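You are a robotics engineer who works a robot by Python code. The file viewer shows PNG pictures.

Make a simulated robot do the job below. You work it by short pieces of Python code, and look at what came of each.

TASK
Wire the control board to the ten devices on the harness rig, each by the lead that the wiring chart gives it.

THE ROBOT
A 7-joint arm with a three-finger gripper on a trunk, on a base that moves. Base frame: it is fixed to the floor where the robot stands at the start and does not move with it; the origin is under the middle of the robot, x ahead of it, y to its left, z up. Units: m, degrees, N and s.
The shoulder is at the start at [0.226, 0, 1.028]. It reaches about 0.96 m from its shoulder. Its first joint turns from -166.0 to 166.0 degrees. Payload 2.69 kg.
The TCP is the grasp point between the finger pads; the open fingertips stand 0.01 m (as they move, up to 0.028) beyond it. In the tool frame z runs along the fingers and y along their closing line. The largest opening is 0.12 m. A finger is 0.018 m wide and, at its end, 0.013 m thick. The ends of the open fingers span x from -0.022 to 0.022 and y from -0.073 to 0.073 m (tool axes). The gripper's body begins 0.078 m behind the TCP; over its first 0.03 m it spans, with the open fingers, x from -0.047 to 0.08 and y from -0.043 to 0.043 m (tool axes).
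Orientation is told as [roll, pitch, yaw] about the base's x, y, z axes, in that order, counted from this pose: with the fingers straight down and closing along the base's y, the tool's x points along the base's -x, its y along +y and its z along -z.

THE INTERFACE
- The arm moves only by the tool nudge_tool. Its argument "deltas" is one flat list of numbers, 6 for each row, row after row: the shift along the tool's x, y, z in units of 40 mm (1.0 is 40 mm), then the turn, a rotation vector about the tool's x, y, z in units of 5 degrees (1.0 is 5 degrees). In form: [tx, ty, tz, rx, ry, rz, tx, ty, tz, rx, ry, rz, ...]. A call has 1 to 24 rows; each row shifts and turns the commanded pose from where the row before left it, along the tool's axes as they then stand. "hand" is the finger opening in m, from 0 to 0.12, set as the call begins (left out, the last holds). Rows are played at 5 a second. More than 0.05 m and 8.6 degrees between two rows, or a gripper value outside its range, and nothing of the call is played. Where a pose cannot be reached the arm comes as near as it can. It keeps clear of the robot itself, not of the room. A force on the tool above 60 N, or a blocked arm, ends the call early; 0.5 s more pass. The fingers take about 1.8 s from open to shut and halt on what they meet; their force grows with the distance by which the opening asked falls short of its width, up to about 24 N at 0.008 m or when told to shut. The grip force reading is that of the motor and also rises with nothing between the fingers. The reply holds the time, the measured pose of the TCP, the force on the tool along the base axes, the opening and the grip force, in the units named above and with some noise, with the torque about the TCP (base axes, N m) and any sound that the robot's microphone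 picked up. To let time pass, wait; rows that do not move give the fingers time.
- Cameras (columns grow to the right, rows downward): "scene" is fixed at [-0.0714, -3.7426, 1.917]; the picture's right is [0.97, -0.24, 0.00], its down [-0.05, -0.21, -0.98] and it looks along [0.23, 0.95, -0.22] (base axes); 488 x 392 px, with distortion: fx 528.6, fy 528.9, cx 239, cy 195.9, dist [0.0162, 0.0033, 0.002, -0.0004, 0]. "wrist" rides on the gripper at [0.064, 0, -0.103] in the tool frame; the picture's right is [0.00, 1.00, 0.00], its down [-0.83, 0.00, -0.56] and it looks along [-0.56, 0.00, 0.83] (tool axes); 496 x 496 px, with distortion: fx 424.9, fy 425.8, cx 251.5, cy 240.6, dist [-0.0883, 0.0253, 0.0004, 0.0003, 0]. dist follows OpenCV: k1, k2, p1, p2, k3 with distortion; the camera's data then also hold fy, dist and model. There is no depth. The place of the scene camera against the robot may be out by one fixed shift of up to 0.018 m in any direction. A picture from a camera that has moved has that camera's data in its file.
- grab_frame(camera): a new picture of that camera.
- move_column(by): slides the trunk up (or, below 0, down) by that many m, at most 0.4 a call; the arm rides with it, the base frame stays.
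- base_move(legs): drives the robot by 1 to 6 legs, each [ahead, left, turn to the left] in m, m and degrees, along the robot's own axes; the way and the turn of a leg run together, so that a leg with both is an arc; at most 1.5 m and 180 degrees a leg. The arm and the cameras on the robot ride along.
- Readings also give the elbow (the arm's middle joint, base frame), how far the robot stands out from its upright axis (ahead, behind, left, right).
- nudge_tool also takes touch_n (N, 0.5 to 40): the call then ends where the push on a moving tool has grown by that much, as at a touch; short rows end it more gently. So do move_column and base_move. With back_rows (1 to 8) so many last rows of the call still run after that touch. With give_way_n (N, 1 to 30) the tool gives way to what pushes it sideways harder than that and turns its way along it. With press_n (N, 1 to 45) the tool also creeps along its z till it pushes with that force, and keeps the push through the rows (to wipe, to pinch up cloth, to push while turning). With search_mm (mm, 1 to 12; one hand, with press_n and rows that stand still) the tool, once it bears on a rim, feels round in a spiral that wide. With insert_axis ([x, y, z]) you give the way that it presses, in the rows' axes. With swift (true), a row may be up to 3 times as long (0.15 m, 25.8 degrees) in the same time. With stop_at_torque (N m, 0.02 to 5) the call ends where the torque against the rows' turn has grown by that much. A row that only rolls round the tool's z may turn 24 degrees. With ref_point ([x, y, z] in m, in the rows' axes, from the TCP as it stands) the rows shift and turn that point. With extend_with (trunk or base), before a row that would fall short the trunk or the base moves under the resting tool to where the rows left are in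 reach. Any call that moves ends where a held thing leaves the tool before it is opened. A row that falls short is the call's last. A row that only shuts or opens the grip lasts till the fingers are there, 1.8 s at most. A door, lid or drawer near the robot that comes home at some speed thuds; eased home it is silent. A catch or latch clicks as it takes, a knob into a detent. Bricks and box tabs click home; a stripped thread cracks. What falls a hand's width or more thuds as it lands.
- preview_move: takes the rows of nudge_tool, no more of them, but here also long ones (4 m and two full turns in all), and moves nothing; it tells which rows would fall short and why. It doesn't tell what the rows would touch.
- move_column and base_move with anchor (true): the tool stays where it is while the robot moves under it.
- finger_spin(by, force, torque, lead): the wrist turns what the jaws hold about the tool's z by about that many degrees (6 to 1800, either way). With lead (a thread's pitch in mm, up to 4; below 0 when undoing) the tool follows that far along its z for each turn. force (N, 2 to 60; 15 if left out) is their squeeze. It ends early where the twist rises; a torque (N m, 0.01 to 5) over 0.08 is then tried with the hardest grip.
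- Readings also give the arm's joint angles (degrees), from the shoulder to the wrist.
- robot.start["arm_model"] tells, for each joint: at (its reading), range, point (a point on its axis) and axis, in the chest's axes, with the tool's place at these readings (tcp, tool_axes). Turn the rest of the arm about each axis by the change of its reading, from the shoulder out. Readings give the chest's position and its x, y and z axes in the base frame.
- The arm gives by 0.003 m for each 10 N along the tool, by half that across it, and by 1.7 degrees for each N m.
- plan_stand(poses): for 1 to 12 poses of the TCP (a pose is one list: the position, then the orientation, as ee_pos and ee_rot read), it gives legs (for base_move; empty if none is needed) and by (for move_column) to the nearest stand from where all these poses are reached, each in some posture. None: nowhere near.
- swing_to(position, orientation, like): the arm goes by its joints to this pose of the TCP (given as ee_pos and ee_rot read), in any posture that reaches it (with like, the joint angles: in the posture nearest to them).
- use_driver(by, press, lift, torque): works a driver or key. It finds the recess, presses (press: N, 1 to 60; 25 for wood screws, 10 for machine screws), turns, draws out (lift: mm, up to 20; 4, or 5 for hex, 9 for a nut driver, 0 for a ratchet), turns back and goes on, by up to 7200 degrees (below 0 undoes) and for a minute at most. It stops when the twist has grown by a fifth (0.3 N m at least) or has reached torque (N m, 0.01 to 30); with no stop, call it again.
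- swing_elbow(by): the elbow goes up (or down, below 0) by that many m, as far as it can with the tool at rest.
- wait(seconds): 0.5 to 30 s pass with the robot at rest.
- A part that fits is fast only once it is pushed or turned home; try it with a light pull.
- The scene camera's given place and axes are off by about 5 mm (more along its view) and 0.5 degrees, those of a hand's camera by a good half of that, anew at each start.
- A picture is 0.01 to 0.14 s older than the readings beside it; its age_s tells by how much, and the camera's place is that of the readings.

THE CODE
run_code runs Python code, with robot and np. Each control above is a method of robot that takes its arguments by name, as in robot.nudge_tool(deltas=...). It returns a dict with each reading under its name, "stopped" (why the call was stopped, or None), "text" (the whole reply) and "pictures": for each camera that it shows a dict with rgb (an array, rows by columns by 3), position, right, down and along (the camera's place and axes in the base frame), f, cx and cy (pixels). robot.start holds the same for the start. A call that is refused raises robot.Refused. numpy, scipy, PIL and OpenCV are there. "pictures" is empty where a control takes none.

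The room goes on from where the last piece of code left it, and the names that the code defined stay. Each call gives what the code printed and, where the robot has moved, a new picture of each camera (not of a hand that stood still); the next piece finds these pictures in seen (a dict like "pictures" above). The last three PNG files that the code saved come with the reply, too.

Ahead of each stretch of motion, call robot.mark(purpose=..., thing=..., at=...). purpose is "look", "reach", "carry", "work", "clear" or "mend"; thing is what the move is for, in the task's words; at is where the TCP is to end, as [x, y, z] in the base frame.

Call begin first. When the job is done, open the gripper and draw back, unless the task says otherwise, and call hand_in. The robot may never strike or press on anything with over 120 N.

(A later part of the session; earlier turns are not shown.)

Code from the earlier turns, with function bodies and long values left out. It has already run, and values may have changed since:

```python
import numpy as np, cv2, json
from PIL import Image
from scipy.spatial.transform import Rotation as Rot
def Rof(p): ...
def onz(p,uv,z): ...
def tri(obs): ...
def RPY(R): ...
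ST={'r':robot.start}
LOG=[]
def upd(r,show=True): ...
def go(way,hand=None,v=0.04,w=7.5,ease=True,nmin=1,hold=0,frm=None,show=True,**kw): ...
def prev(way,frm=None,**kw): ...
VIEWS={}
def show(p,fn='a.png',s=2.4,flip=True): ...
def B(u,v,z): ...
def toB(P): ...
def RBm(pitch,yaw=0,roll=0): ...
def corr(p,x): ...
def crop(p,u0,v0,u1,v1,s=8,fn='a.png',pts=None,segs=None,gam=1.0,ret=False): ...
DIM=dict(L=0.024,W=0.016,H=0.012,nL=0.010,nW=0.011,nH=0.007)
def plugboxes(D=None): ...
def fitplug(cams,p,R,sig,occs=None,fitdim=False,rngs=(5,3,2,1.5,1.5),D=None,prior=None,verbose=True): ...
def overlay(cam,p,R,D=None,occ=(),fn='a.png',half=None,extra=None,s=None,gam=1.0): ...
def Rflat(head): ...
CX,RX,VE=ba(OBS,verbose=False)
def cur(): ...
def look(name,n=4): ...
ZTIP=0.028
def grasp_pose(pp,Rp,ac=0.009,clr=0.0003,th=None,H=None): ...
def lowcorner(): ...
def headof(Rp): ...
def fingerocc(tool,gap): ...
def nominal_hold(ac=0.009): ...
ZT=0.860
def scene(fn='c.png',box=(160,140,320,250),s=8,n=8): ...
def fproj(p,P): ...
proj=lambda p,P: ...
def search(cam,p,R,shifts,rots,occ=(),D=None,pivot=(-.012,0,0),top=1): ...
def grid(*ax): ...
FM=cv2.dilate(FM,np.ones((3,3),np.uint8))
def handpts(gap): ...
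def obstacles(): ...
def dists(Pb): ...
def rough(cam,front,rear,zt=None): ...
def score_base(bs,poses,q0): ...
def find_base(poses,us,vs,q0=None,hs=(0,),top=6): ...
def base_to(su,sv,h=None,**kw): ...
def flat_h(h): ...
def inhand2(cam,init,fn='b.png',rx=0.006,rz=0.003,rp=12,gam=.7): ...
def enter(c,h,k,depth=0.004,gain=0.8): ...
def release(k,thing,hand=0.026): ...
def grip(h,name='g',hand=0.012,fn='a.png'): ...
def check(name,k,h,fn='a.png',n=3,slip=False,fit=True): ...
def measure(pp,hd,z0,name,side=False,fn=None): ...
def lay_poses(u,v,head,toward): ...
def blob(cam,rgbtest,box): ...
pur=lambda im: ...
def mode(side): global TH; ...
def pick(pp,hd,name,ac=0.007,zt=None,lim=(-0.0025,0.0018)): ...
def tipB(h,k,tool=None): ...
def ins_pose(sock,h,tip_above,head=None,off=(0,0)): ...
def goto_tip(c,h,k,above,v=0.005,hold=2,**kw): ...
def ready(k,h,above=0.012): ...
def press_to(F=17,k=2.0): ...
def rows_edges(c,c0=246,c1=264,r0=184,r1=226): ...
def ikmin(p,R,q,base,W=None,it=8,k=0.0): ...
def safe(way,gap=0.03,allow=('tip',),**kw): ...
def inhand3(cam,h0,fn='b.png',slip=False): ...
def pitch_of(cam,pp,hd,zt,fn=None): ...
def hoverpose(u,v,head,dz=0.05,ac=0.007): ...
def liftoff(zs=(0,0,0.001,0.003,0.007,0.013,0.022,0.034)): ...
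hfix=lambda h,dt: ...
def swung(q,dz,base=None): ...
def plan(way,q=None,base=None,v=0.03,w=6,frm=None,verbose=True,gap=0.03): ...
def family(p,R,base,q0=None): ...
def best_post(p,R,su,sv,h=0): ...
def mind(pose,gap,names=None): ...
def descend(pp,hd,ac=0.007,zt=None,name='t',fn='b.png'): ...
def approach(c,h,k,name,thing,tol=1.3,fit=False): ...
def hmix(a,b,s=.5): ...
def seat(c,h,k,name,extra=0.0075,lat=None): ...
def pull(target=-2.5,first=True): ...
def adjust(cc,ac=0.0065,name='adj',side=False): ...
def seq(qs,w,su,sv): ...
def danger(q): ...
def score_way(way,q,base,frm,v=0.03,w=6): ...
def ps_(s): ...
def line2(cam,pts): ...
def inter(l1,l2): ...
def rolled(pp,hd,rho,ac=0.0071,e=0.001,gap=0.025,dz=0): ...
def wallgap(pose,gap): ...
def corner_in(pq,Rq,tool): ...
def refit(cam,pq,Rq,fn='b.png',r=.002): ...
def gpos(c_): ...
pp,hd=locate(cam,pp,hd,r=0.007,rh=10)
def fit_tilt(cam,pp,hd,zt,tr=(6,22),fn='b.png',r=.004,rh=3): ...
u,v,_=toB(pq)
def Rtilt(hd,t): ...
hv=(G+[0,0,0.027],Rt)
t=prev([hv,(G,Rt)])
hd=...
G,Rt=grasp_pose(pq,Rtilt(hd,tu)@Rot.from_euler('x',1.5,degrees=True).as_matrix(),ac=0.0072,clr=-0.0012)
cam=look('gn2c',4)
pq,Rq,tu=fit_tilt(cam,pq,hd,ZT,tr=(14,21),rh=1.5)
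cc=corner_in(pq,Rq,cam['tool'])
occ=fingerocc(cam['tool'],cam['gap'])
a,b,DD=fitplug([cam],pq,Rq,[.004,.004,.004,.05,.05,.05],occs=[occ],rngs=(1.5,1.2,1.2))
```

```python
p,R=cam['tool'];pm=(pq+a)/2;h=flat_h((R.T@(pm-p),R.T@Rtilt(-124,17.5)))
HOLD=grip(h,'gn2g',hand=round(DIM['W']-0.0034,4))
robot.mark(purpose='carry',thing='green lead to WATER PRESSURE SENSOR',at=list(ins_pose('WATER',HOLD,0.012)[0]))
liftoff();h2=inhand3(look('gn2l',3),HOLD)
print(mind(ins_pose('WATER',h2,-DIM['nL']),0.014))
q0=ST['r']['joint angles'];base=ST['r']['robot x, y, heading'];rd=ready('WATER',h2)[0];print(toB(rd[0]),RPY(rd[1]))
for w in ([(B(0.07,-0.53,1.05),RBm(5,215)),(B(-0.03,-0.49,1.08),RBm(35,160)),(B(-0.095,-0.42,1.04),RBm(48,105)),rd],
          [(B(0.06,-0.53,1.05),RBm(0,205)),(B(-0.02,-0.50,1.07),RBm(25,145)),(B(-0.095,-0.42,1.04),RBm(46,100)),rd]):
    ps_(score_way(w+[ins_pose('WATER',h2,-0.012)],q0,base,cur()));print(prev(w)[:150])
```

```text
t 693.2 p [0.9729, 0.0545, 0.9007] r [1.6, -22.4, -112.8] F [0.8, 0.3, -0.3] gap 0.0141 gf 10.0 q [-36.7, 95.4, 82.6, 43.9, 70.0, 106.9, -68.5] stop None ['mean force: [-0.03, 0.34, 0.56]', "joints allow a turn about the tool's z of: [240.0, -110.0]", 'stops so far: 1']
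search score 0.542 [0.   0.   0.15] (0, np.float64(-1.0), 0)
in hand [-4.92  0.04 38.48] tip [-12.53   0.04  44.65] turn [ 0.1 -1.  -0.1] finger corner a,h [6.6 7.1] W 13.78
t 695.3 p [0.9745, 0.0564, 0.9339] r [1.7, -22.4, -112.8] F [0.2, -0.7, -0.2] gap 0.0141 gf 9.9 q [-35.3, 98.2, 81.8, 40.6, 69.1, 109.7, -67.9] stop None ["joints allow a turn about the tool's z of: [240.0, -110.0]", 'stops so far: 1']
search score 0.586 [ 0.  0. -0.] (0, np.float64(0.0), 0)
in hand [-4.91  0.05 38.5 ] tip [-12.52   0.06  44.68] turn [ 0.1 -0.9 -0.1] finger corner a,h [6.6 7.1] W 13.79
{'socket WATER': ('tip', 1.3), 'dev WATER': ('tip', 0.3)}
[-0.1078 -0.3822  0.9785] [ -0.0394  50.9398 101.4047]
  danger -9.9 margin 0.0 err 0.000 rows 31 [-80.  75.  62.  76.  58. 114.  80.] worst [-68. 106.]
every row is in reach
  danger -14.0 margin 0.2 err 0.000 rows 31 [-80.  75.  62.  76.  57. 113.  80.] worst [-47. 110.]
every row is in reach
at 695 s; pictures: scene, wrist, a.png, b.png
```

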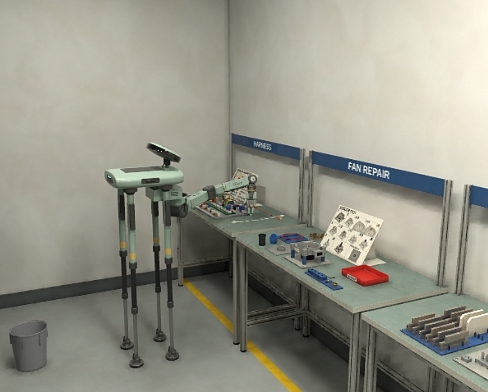

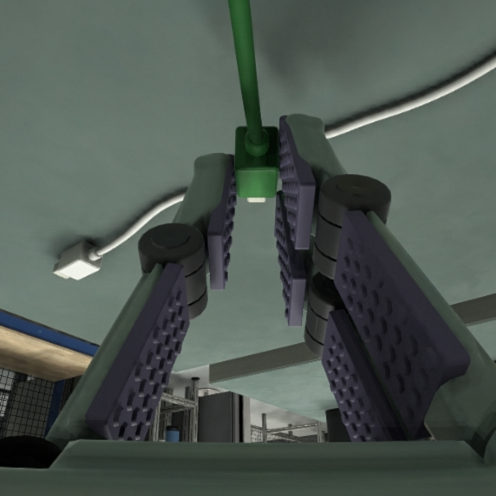

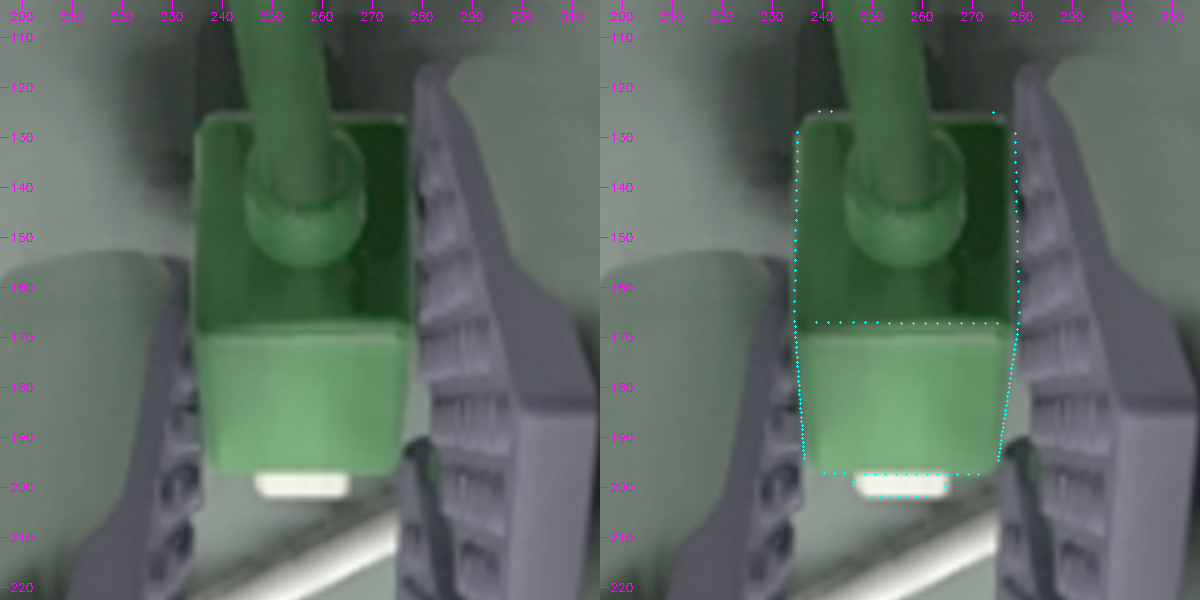

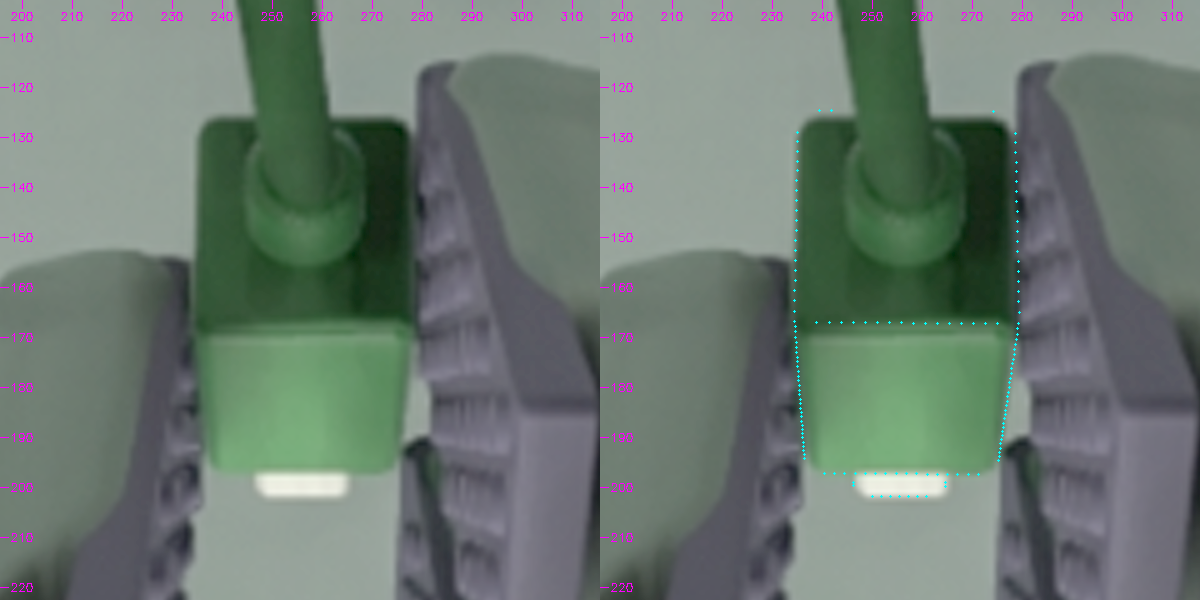

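```python
P0=B(-0.108,-0.375,0.885);c_=[]
for n,vw in VIEWS.items():
    cc=corr(vw,CX);d=(P0-cc['position'])@Rof(cc)
    if d[2]>0.05 and abs(d[0]/d[2])<.55 and abs(d[1]/d[2])<.5:
        uv=proj(cc,P0[None])[0]
        if FM[int(np.clip(uv[1],0,495)),int(np.clip(uv[0],0,495))]==0: c_.append((round(d[2],2),n,uv.round(0),toB(cc['position']).round(2)))
for x in sorted(c_,key=lambda x:x[0])[:14]:print(x)
ims=[]
for d,n,uv,_ in sorted(c_,key=lambda x:x[0])[:3]:
    cc=corr(VIEWS[n],CX);x0=int(np.clip(uv[0]-70,0,355));y0=int(np.clip(uv[1]-70,0,355))
    ims.append(crop(cc,x0,y0,x0+140,y0+140,4,None,ret=True,gam=.8,pts=proj(cc,np.array([B(-0.108+a,-0.364+b,z) for a,b in [(0,-.016),(0,.016),(0,0)] for z in (0.872,0.90)]))))
Image.fromarray(np.hstack(ims)).save('a.png')
```

```text
(np.float64(0.19), 'w44', array([ 26., 201.]), array([-0.01, -0.44,  1.06]))
(np.float64(0.26), 'bluearch', array([424., 198.]), array([-0.2 , -0.27,  1.13]))
(np.float64(0.28), 'w3', array([123., 109.]), array([-0.15, -0.29,  1.17]))
(np.float64(0.34), 'bl3_mid', array([ 36., 297.]), array([ 0.07, -0.44,  1.23]))
(np.float64(0.43), 'w0', array([107., 311.]), array([-0.38, -0.17,  1.21]))
at 695 s; pictures: a.png
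```

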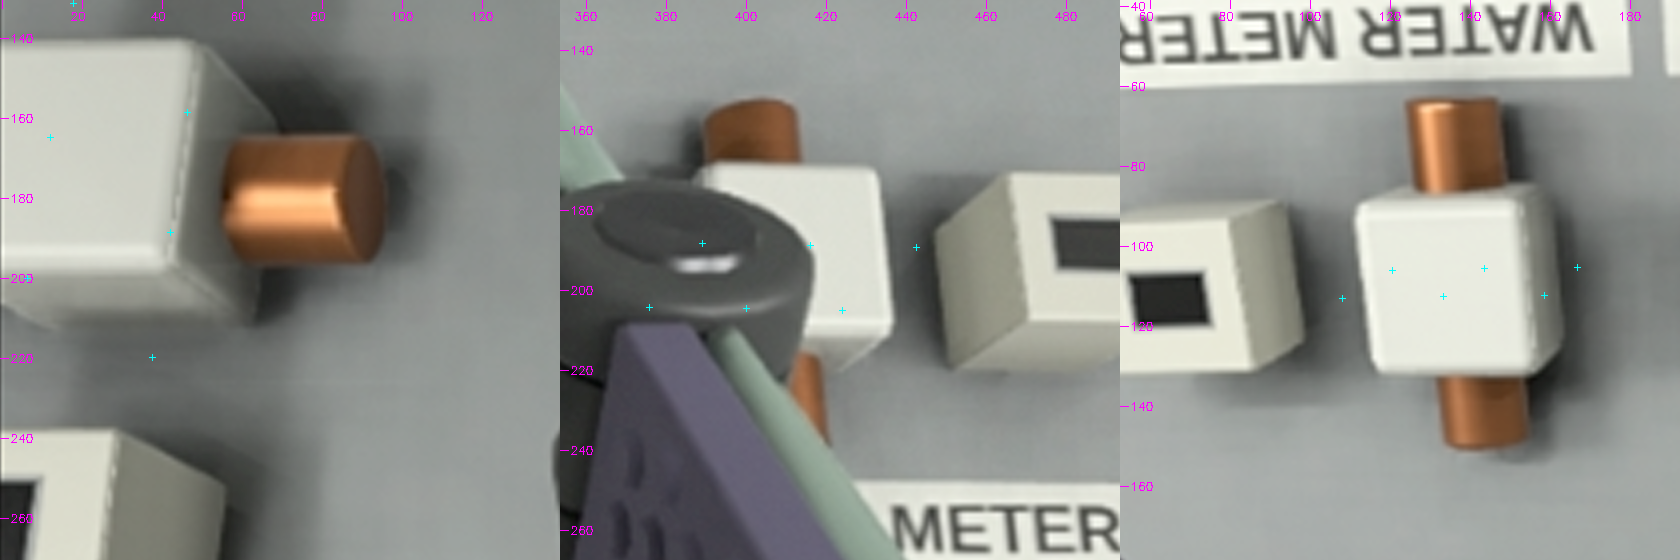

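```python
X_=tri([(corr(VIEWS['w44'],CX),(41,197)),(corr(VIEWS['bluearch'],CX),(433.5,170.5)),(corr(VIEWS['w3'],CX),(115,132))]);X_=X_[0] if isinstance(X_,tuple) else X_;print(toB(X_))
HOLD=hmix(HOLD,h2,.5);T_,Rt=ins_pose('WATER',HOLD,-DIM['nL']);nm,hp=handpts(0.014);Pb=toB(T_+hp@Rt.T)
lo=np.array([-.124,toB(X_)[1]-.0005,.87]);hi=np.array([-.092,-.35,toB(X_)[2]+.0005]);d=np.linalg.norm(np.maximum(np.maximum(lo-Pb,Pb-hi),0),axis=1);print('clear',d.min())
rd=ready('WATER',HOLD)[0]
w=[(B(0.06,-0.53,1.05),RBm(0,205)),(B(-0.02,-0.50,1.07),RBm(25,145)),(B(-0.095,-0.42,1.04),RBm(46,100)),rd]
if d.min()>0.002 and safe(w,gap=0.014):
    r=go(w,v=0.025,w=6.5,hold=2)
    c,h=check('wta','WATER',HOLD);show(c,'b.png',flip=False)
    scene(box=(180,165,280,230),s=11)
```

```text
[-0.095  -0.3776  0.8968]
clear 0.0033883319734427353
plan: err 0.000 margin 0 elbow z 0.97 elbow by body z 1.12 [-79.  80.  60.  74.  53. 115.  77.] rows 29 near {}
t 698.6 p [0.8566, 0.0816, 1.0704] r [2.2, 21.2, 167.4] F [0.0, -1.0, -0.5] gap 0.0141 gf 9.5 q [-70.9, 102.9, 61.9, 93.3, 73.6, 95.1, -5.2] stop None ["joints allow a turn about the tool's z of: [180.0, -140.0]", 'stops so far: 1']
t 701.8 p [0.7332, 0.1827, 0.9818] r [0.5, 50.9, 101.8] F [0.0, -0.7, 0.2] gap 0.0141 gf 9.9 q [-80.6, 82.7, 63.1, 73.4, 49.9, 113.6, 78.1] stop None ['mean force: [-0.17, -0.15, -0.26]', "joints allow a turn about the tool's z of: [90.0, -150.0]", 'stops so far: 1']
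search score 0.526 [ 0.  0. -0.] (0, np.float64(-0.5), 0)
in hand [-5.02  0.02 38.38] tip [-12.73   0.03  44.43] turn [ 0.  -1.9 -0.1] finger corner a,h [6.6 7.2] W 13.97
reg {'WATER': 40, 'OVER': 13} rms 0.20 shift [-0.57  0.9  -0.41] [-0.15  0.04  0.02]
tip rel socket mm [-0.92  1.11 44.51] tilt [ 1.   0.4 -0. ]
at 702 s; pictures: scene, wrist, a.png, b.png, c.png
```

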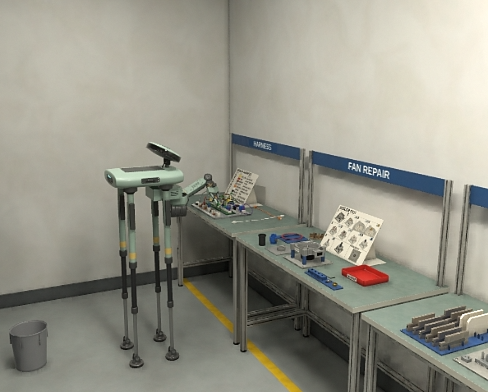

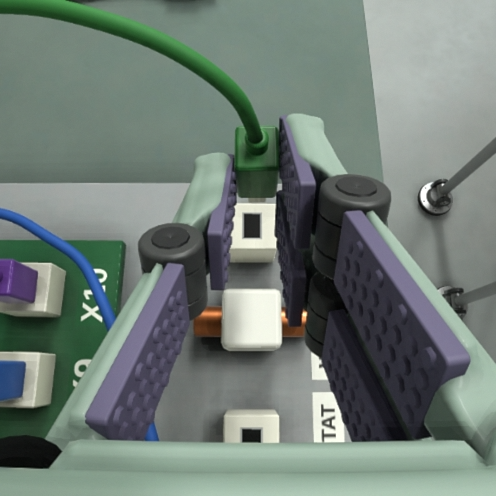

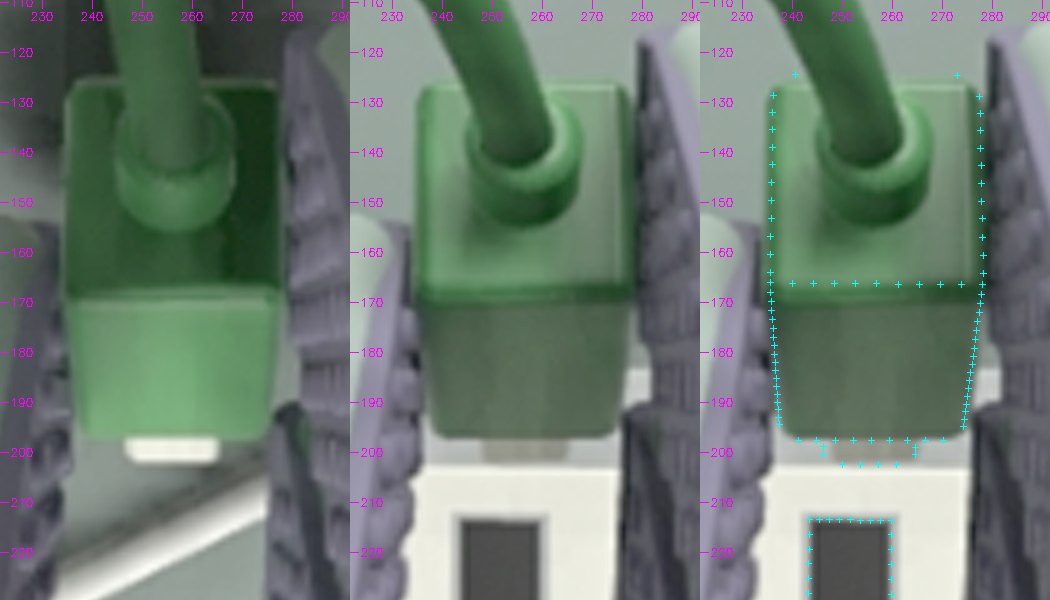

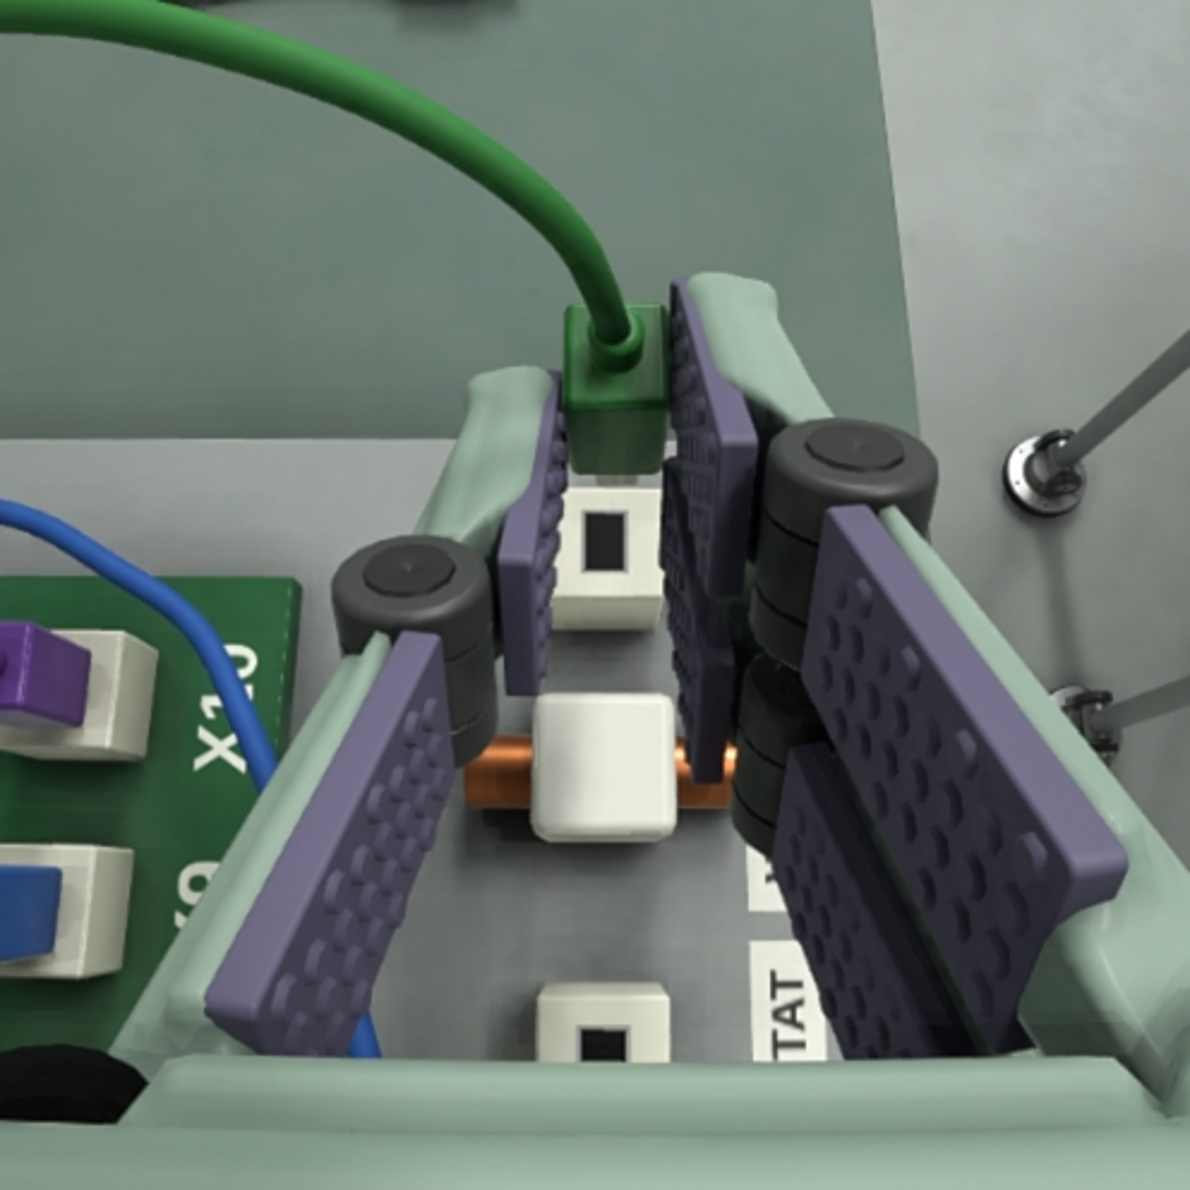

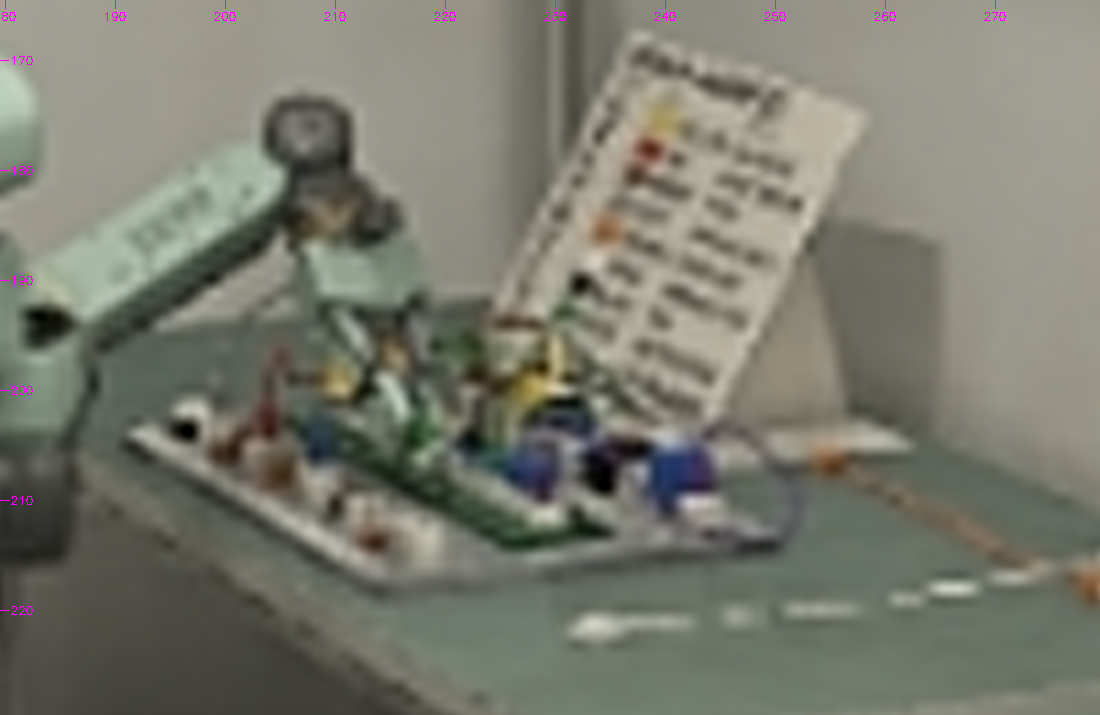

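```python
h=hmix(HOLD,h,.5)
print(prev([ins_pose('WATER',h,-0.018)]))
goto_tip(c,h,'WATER',0.010,v=0.012,hold=2)
c,h=check('wtb','WATER',h,fit=False)
c,h=approach(c,h,'WATER','wtc','green lead into WATER METER')
```

```text
every row is in reach
t 703.3 p [0.7328, 0.1814, 0.9499] r [-0.9, 51.4, 100.9] F [-0.1, 0.4, -0.2] gap 0.0096 gf 0.1 q [-83.7, 84.9, 71.8, 75.2, 46.1, 107.9, 84.0] stop stopped in row 6: the held thing left the tool; the commanded pose is now the measured one ["joints allow a turn about the tool's z of: [90.0, -190.0]", 'stops so far: 1', 'stopped in row 6: the held thing left the tool; the commanded pose is now the measured one']
reg {'WATER': 21} rms 0.04 shift [-1.28  0.82 -2.39] [-0.07  0.05 -0.01]
tip rel socket mm [-0.26 -1.24 11.75] tilt [ 0.1 -0.4 -0.1]
t 704.6 p [0.7323, 0.1826, 0.9422] r [0.0, 51.3, 101.3] F [-0.5, -0.2, 0.5] gap 0.0096 gf 0.0 q [-84.2, 85.4, 74.6, 75.2, 45.4, 106.7, 85.7] stop None ['mean force: [0.23, 0.21, -0.1]', "joints allow a turn about the tool's z of: [90.0, -180.0]", 'stops so far: 1']
reg {'WATER': 15} rms 0.23 shift [-1.61  0.35 -1.67] [-0.04  0.07  0.03]
tip rel socket mm [-1.58  0.08  4.27] tilt [ 0.1  0.1 -0.2]
t 707.5 p [0.7345, 0.1826, 0.9341] r [0.0, 51.3, 101.3] F [-0.1, -0.1, -0.4] gap 0.0096 gf 0.1 q [-83.9, 84.9, 75.0, 74.8, 46.0, 106.6, 86.3] stop None ["joints allow a turn about the tool's z of: [90.0, -190.0]", 'stops so far: 1']
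reg {'WATER': 1} rms 0.00 shift [-0.    1.13 -0.47] [-0.05 -0.    0.  ]
tip rel socket mm [ 1.21  1.43 -0.84] tilt [ 0.2  0.1 -0.1]
at 707 s; pictures: scene, wrist, b.png, a.png
```

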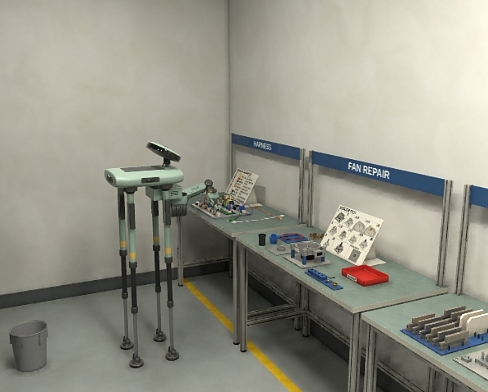

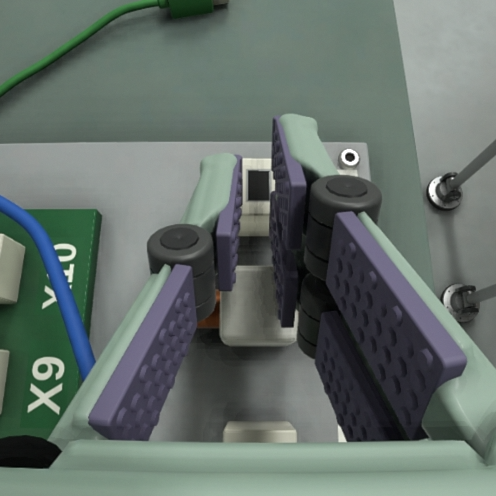

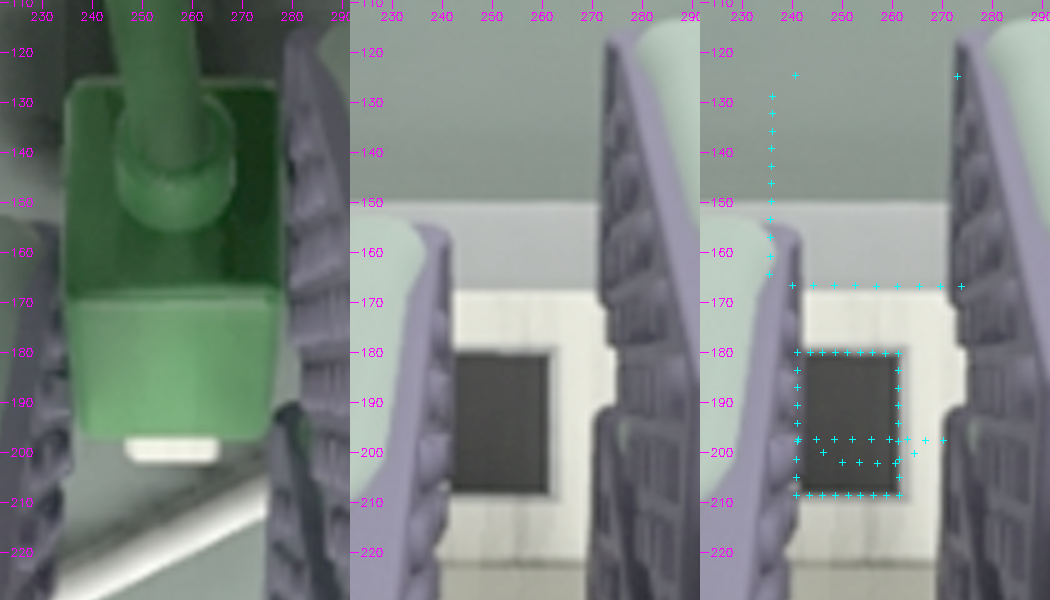

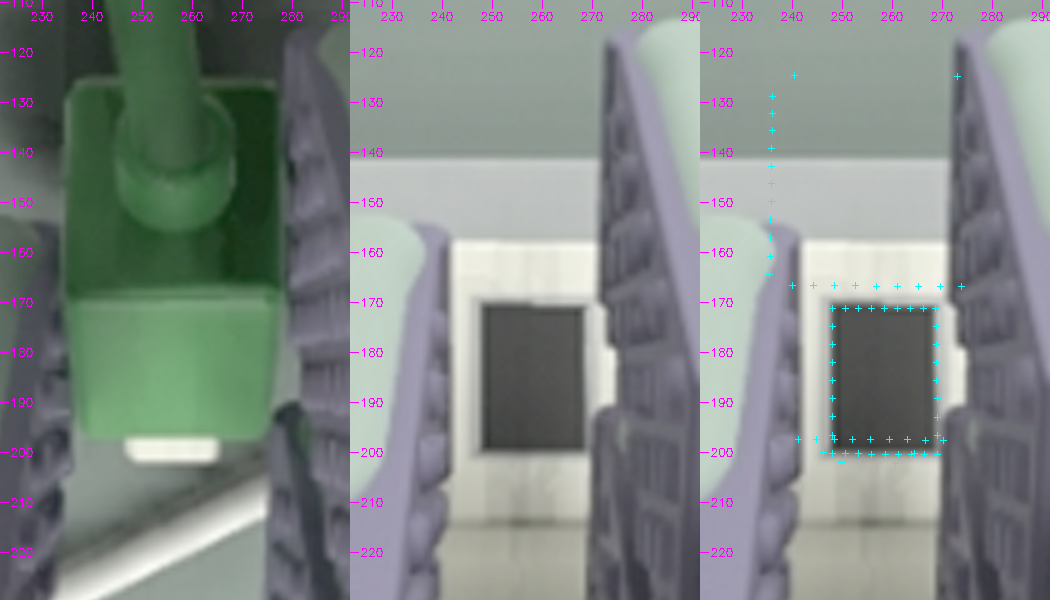

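```python
cam=look('gn_lost',3)
crop(cam,120,0,260,60,8,'a.png',gam=.7)
scene(box=(195,190,275,235),s=14,n=12)
print(toB(onz(cam,[(168,3),(212,4),(228,0)],0.868)))
for r in LOG[-6:]: print(r['time_s'],r['wrist_force'],r['finger_gap'],r['grip_force'],[l for l in r['text'].split('\n') if 'heard' in l])
```

```text
[[-0.0587 -0.5363  0.868 ]
 [-0.0833 -0.5354  0.868 ]
 [-0.0921 -0.5384  0.868 ]]
695.3 [0.2, -0.7, -0.2] 0.0141 9.9 []
698.6 [0.0, -1.0, -0.5] 0.0141 9.5 []
701.8 [0.0, -0.7, 0.2] 0.0141 9.9 []
703.3 [-0.1, 0.4, -0.2] 0.0096 0.1 []
704.6 [-0.5, -0.2, 0.5] 0.0096 0.0 []
707.5 [-0.1, -0.1, -0.4] 0.0096 0.1 []
at 707 s; pictures: a.png, c.png
```

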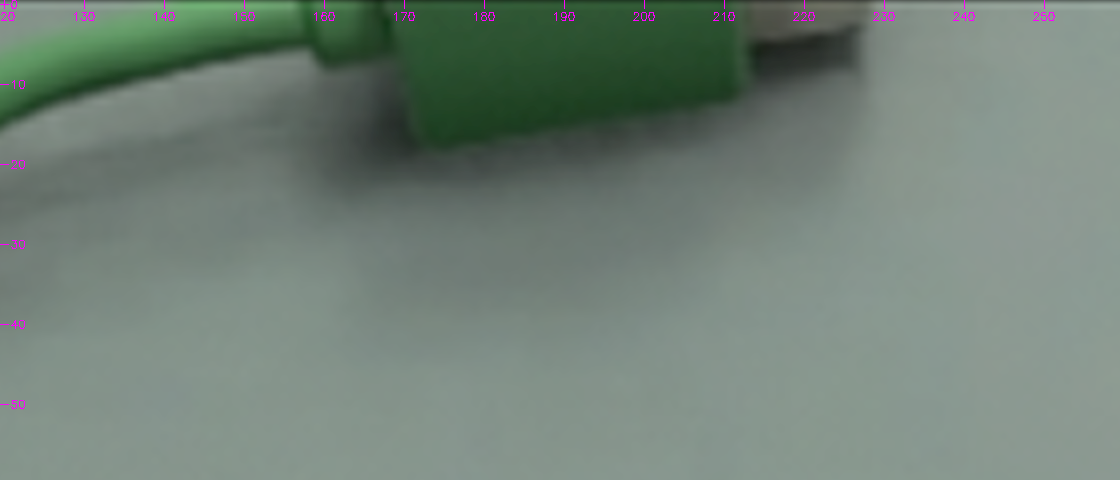

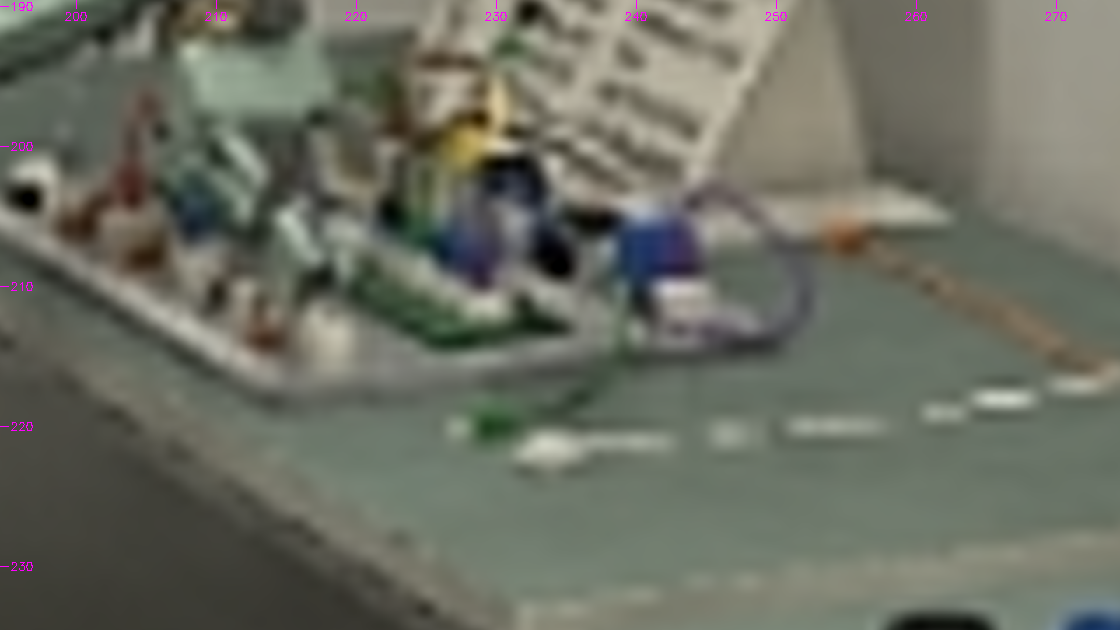

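```python
_upd=upd if '_upd' not in globals() else _upd
def upd(r,show=True):
    _upd(r,show)
    if r['stopped'] and ('held thing left' in r['stopped'] or 'blocked' in r['stopped']): raise RuntimeError(r['stopped'])
    return r
mode(False);TH=33;hv=hoverpose(-0.083,-0.54,190,0.045)
p,R=cur()
w=[(p+[0,0,0.05],R),(B(-0.085,-0.45,1.04),RBm(22,125)),(B(-0.06,-0.525,0.99),RBm(-18,175)),hv]
ps_(score_way(w,ST['r']['joint angles'],ST['r']['robot x, y, heading'],cur()))
robot.mark(purpose='mend',thing='dropped green plug',at=list(hv[0]))
if safe(w,gap=0.012):
    r=go(w,hand=0.03,v=0.03,w=7,hold=1)
    cam=look('gn3a',3);show(cam,flip=False)
```

```text
danger 10.2 margin 0.0 err 0.000 rows 25 [-49. 116. 108.  75.  43. 110. -31.] worst [-75. 124.]
plan: err 0.000 margin 0 elbow z 1.01 elbow by body z 1.23 [-49. 116. 108.  75.  43. 110. -31.] rows 25 near {('body', 'elbow'): (0, np.float64(1.23))}
NOT SAFE every row is in reach {('body', 'elbow'): (0, np.float64(1.23))}
at 707 s; pictures: scene, wrist
```

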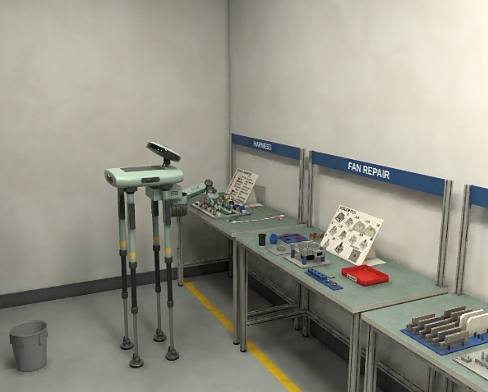

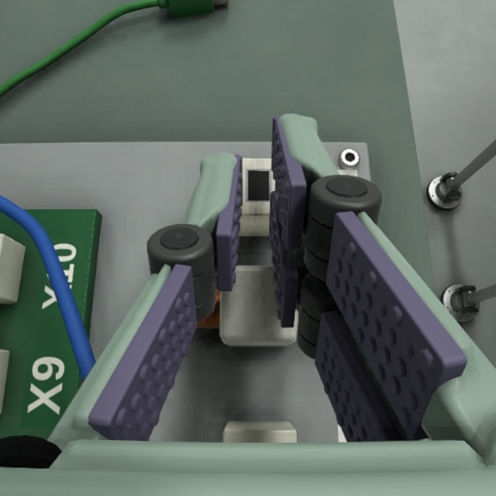

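```python
q0=ST['r']['joint angles'];base=ST['r']['robot x, y, heading'];out=[]
for a,ra in [((-0.09,-0.44,0.99),(15,100)),((-0.08,-0.45,0.99),(0,110)),((-0.07,-0.45,0.985),(10,125)),((-0.09,-0.44,0.985),(-5,95))]:
    for b,rb in [((-0.06,-0.51,0.965),(-28,150)),((-0.05,-0.51,0.97),(-22,160)),((-0.06,-0.52,0.96),(-30,135))]:
        w=[(p+[0,0,0.035],R),(B(*a),RBm(*ra)),(B(*b),RBm(*rb)),hv]
        s=score_way(w,q0,base,cur());out.append((s,a,ra,b,rb))
for o in sorted(out,key=lambda x:(x[0][2]>.001,x[0][0]))[:6]: print(o[1:]);ps_(o[0])
```

```text
((-0.09, -0.44, 0.985), (-5, 95), (-0.05, -0.51, 0.97), (-22, 160))
  danger 2.7 margin 3.9 err 0.000 rows 29 [-49. 116. 107.  75.  44. 110. -31.] worst [-69. 118.]
((-0.09, -0.44, 0.99), (15, 100), (-0.06, -0.52, 0.96), (-30, 135))
  danger 2.7 margin 2.2 err 0.000 rows 28 [-49. 118. 110.  75.  42. 109. -30.] worst [-71. 117.]
((-0.09, -0.44, 0.985), (-5, 95), (-0.06, -0.52, 0.96), (-30, 135))
  danger 3.0 margin 2.7 err 0.000 rows 29 [-49. 116. 108.  75.  43. 109. -31.] worst [-70. 118.]
((-0.09, -0.44, 0.99), (15, 100), (-0.05, -0.51, 0.97), (-22, 160))
  danger 3.1 margin 2.5 err 0.000 rows 26 [-49. 117. 109.  75.  42. 109. -30.] worst [-69. 119.]
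((-0.09, -0.44, 0.985), (-5, 95), (-0.06, -0.51, 0.965), (-28, 150))
  danger 3.1 margin 3.4 err 0.000 rows 29 [-49. 116. 108.  75.  43. 110. -31.] worst [-70. 118.]
((-0.09, -0.44, 0.99), (15, 100), (-0.06, -0.51, 0.965), (-28, 150))
  danger 3.1 margin 2.5 err 0.000 rows 27 [-49. 117. 110.  75.  42. 109. -30.] worst [-70. 118.]
at 707 s; pictures: none, as the robot has not moved
```

```python
w=[(p+[0,0,0.035],R),(B(-0.09,-0.45,0.995),RBm(8,100))]
ps_(score_way(w,q0,base,cur()))
if safe(w,gap=0.012):
    r=go(w,hand=0.03,v=0.03,w=7,hold=1)
    cam=look('gn3a',3);show(cam,flip=False)
```

```text
danger -3.4 margin 7.9 err 0.000 rows 10 [-82. 109.  77.  99.  62.  95.  58.] worst [-82. 109.]
plan: err 0.000 margin 8 elbow z 1.01 elbow by body z 1.16 [-82. 109.  77.  99.  62.  95.  58.] rows 10 near {}
t 709.9 p [0.7631, 0.1196, 0.9927] r [0.0, 8.3, 111.8] F [0.3, 0.3, 0.6] gap 0.0301 gf 0.1 q [-82.5, 110.7, 77.3, 98.5, 60.2, 94.4, 58.8] stop None ["joints allow a turn about the tool's z of: [120.0, -20.0]", 'stops so far: 1']
at 710 s; pictures: scene, wrist, a.png
```

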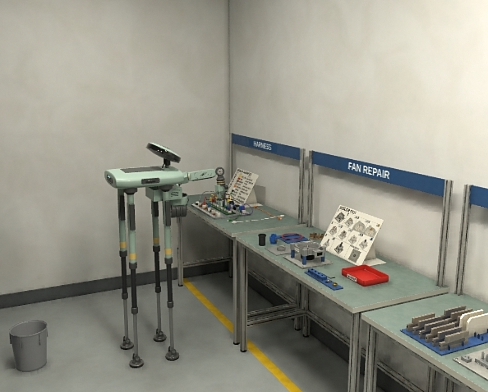

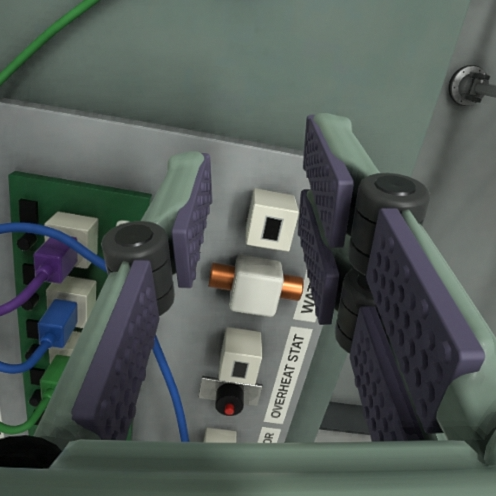

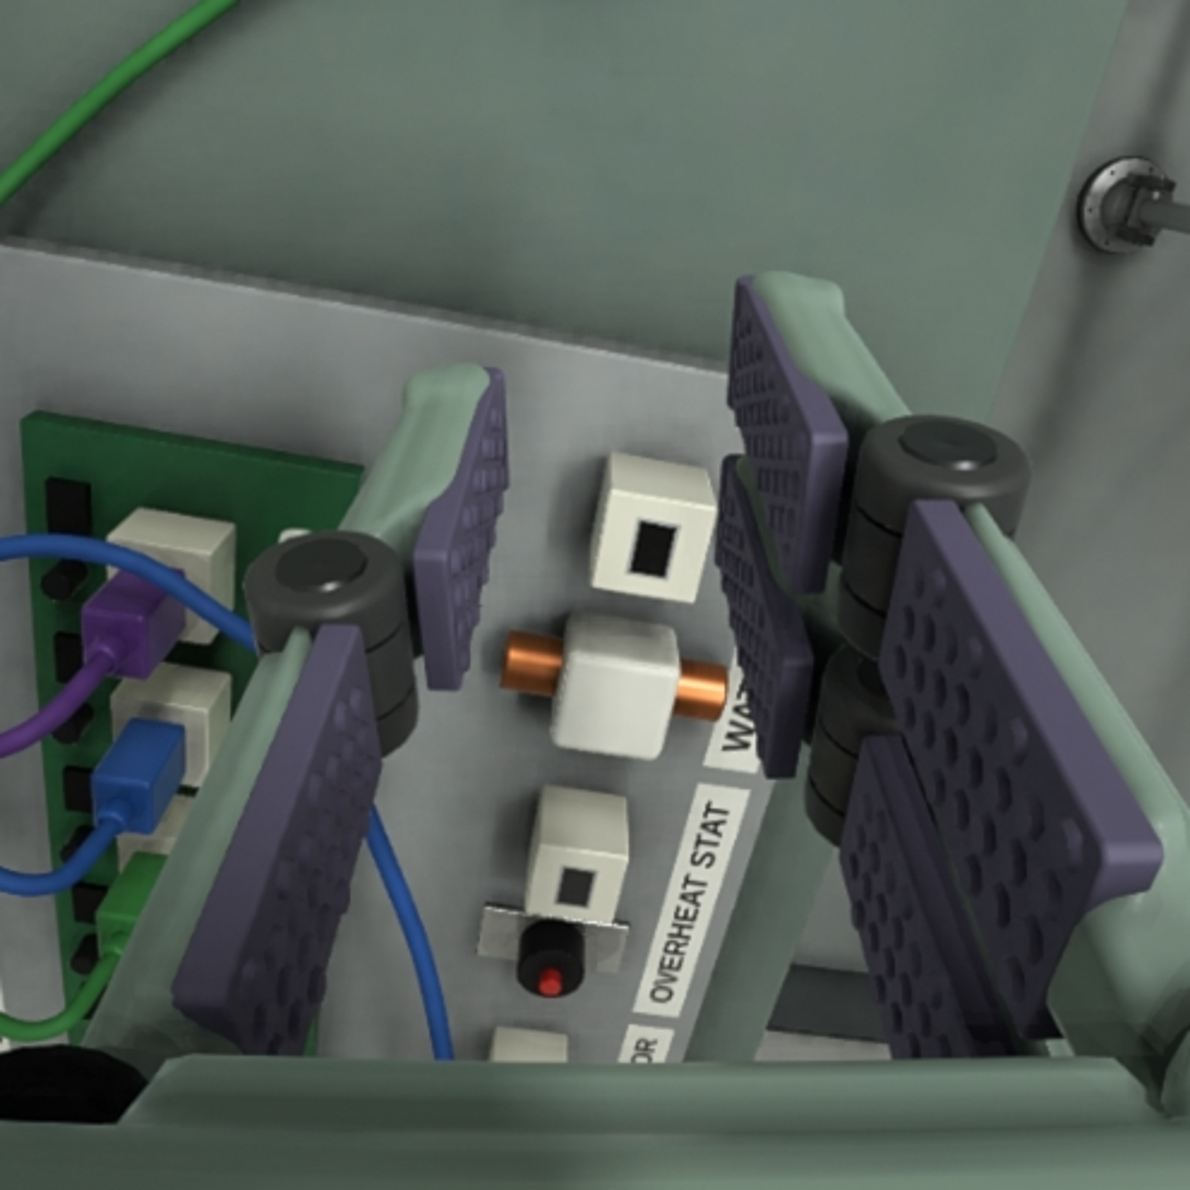

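```python
q0=ST['r']['joint angles'];out=[]
for b,rb in [((-0.06,-0.52,0.96),(-30,135)),((-0.04,-0.50,0.965),(-22,150)),((-0.02,-0.49,0.97),(-15,140)),((-0.03,-0.50,0.96),(-28,125)),((-0.01,-0.48,0.975),(-10,150)),((-0.04,-0.51,0.955),(-33,160))]:
    w=[(B(*b),RBm(*rb)),hv];s=score_way(w,q0,base,cur());print(b,rb);ps_(s);out.append((s[0],w))
qs=swung(np.array(q0,float),-0.04);print(qs.round(0));ps_(score_way([hv],qs,base,cur()));ps_(score_way([hv],q0,base,cur()))
```

```text
(-0.06, -0.52, 0.96) (-30, 135)
  danger 4.5 margin 1.0 err 0.000 rows 19 [-48. 118. 112.  75.  41. 108. -29.] worst [-68. 121.]
(-0.04, -0.5, 0.965) (-22, 150)
  danger 3.9 margin 2.5 err 0.000 rows 18 [-49. 118. 110.  75.  42. 109. -30.] worst [-71. 119.]
(-0.02, -0.49, 0.97) (-15, 140)
  danger 2.7 margin 3.8 err 0.000 rows 18 [-49. 117. 110.  75.  42. 109. -30.] worst [-69. 118.]
(-0.03, -0.5, 0.96) (-28, 125)
  danger 3.5 margin 2.7 err 0.000 rows 20 [-49. 118. 110.  75.  42. 109. -30.] worst [-70. 118.]
(-0.01, -0.48, 0.975) (-10, 150)
  danger 2.6 margin 4.1 err 0.000 rows 18 [-49. 117. 109.  75.  43. 109. -31.] worst [-72. 117.]
(-0.04, -0.51, 0.955) (-33, 160)
  danger 3.6 margin 1.0 err 0.000 rows 19 [-48. 118. 111.  75.  41. 108. -30.] worst [-71. 118.]
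[-80. 104.  71.  99.  66. 101.  55.]
  danger -3.9 margin 2.8 err 0.000 rows 18 [-50. 113. 103.  75.  47. 112. -34.] worst [-69. 111.]
  danger 3.9 margin 3.4 err 0.000 rows 18 [-48. 118. 111.  75.  41. 108. -29.] worst [-70. 119.]
at 710 s; pictures: none, as the robot has not moved
```

```python
upd(robot.swing_elbow(by=-0.04))
s=score_way([hv],ST['r']['joint angles'],base,cur());ps_(s);res=plan([hv]);t=prev([hv]);print(t)
if s[0]<0 and t.startswith('every'):
    r=go([hv],v=0.03,w=7,hold=1)
    cam=look('gn3b',3);show(cam,flip=False)
```

```text
t 710.6 p [0.7649, 0.1202, 0.9921] r [0.0, 8.5, 111.8] F [0.5, -0.2, -0.5] gap 0.0301 gf 0.0 q [-81.1, 105.3, 73.4, 98.7, 64.7, 98.8, 56.3] stop None ['stops so far: 1']
  danger -1.8 margin 4.1 err 0.000 rows 18 [-50. 114. 106.  75.  45. 111. -32.] worst [-70. 114.]
plan: err 0.000 margin 4 elbow z 1.14 elbow by body z 1.18 [-50. 114. 106.  75.  45. 111. -32.] rows 18 near {('body', 'elbow'): (0, np.float64(1.18))}
every row is in reach
t 714.2 p [0.811, 0.0421, 0.9402] r [-0.4, -33.2, -158.5] F [0.3, -0.4, 0.0] gap 0.0301 gf 0.0 q [-50.3, 114.3, 104.8, 75.7, 45.6, 111.5, -32.6] stop None ["joints allow a turn about the tool's z of: [200.0, -140.0]", 'stops so far: 1']
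at 714 s; pictures: scene, wrist, a.png
```

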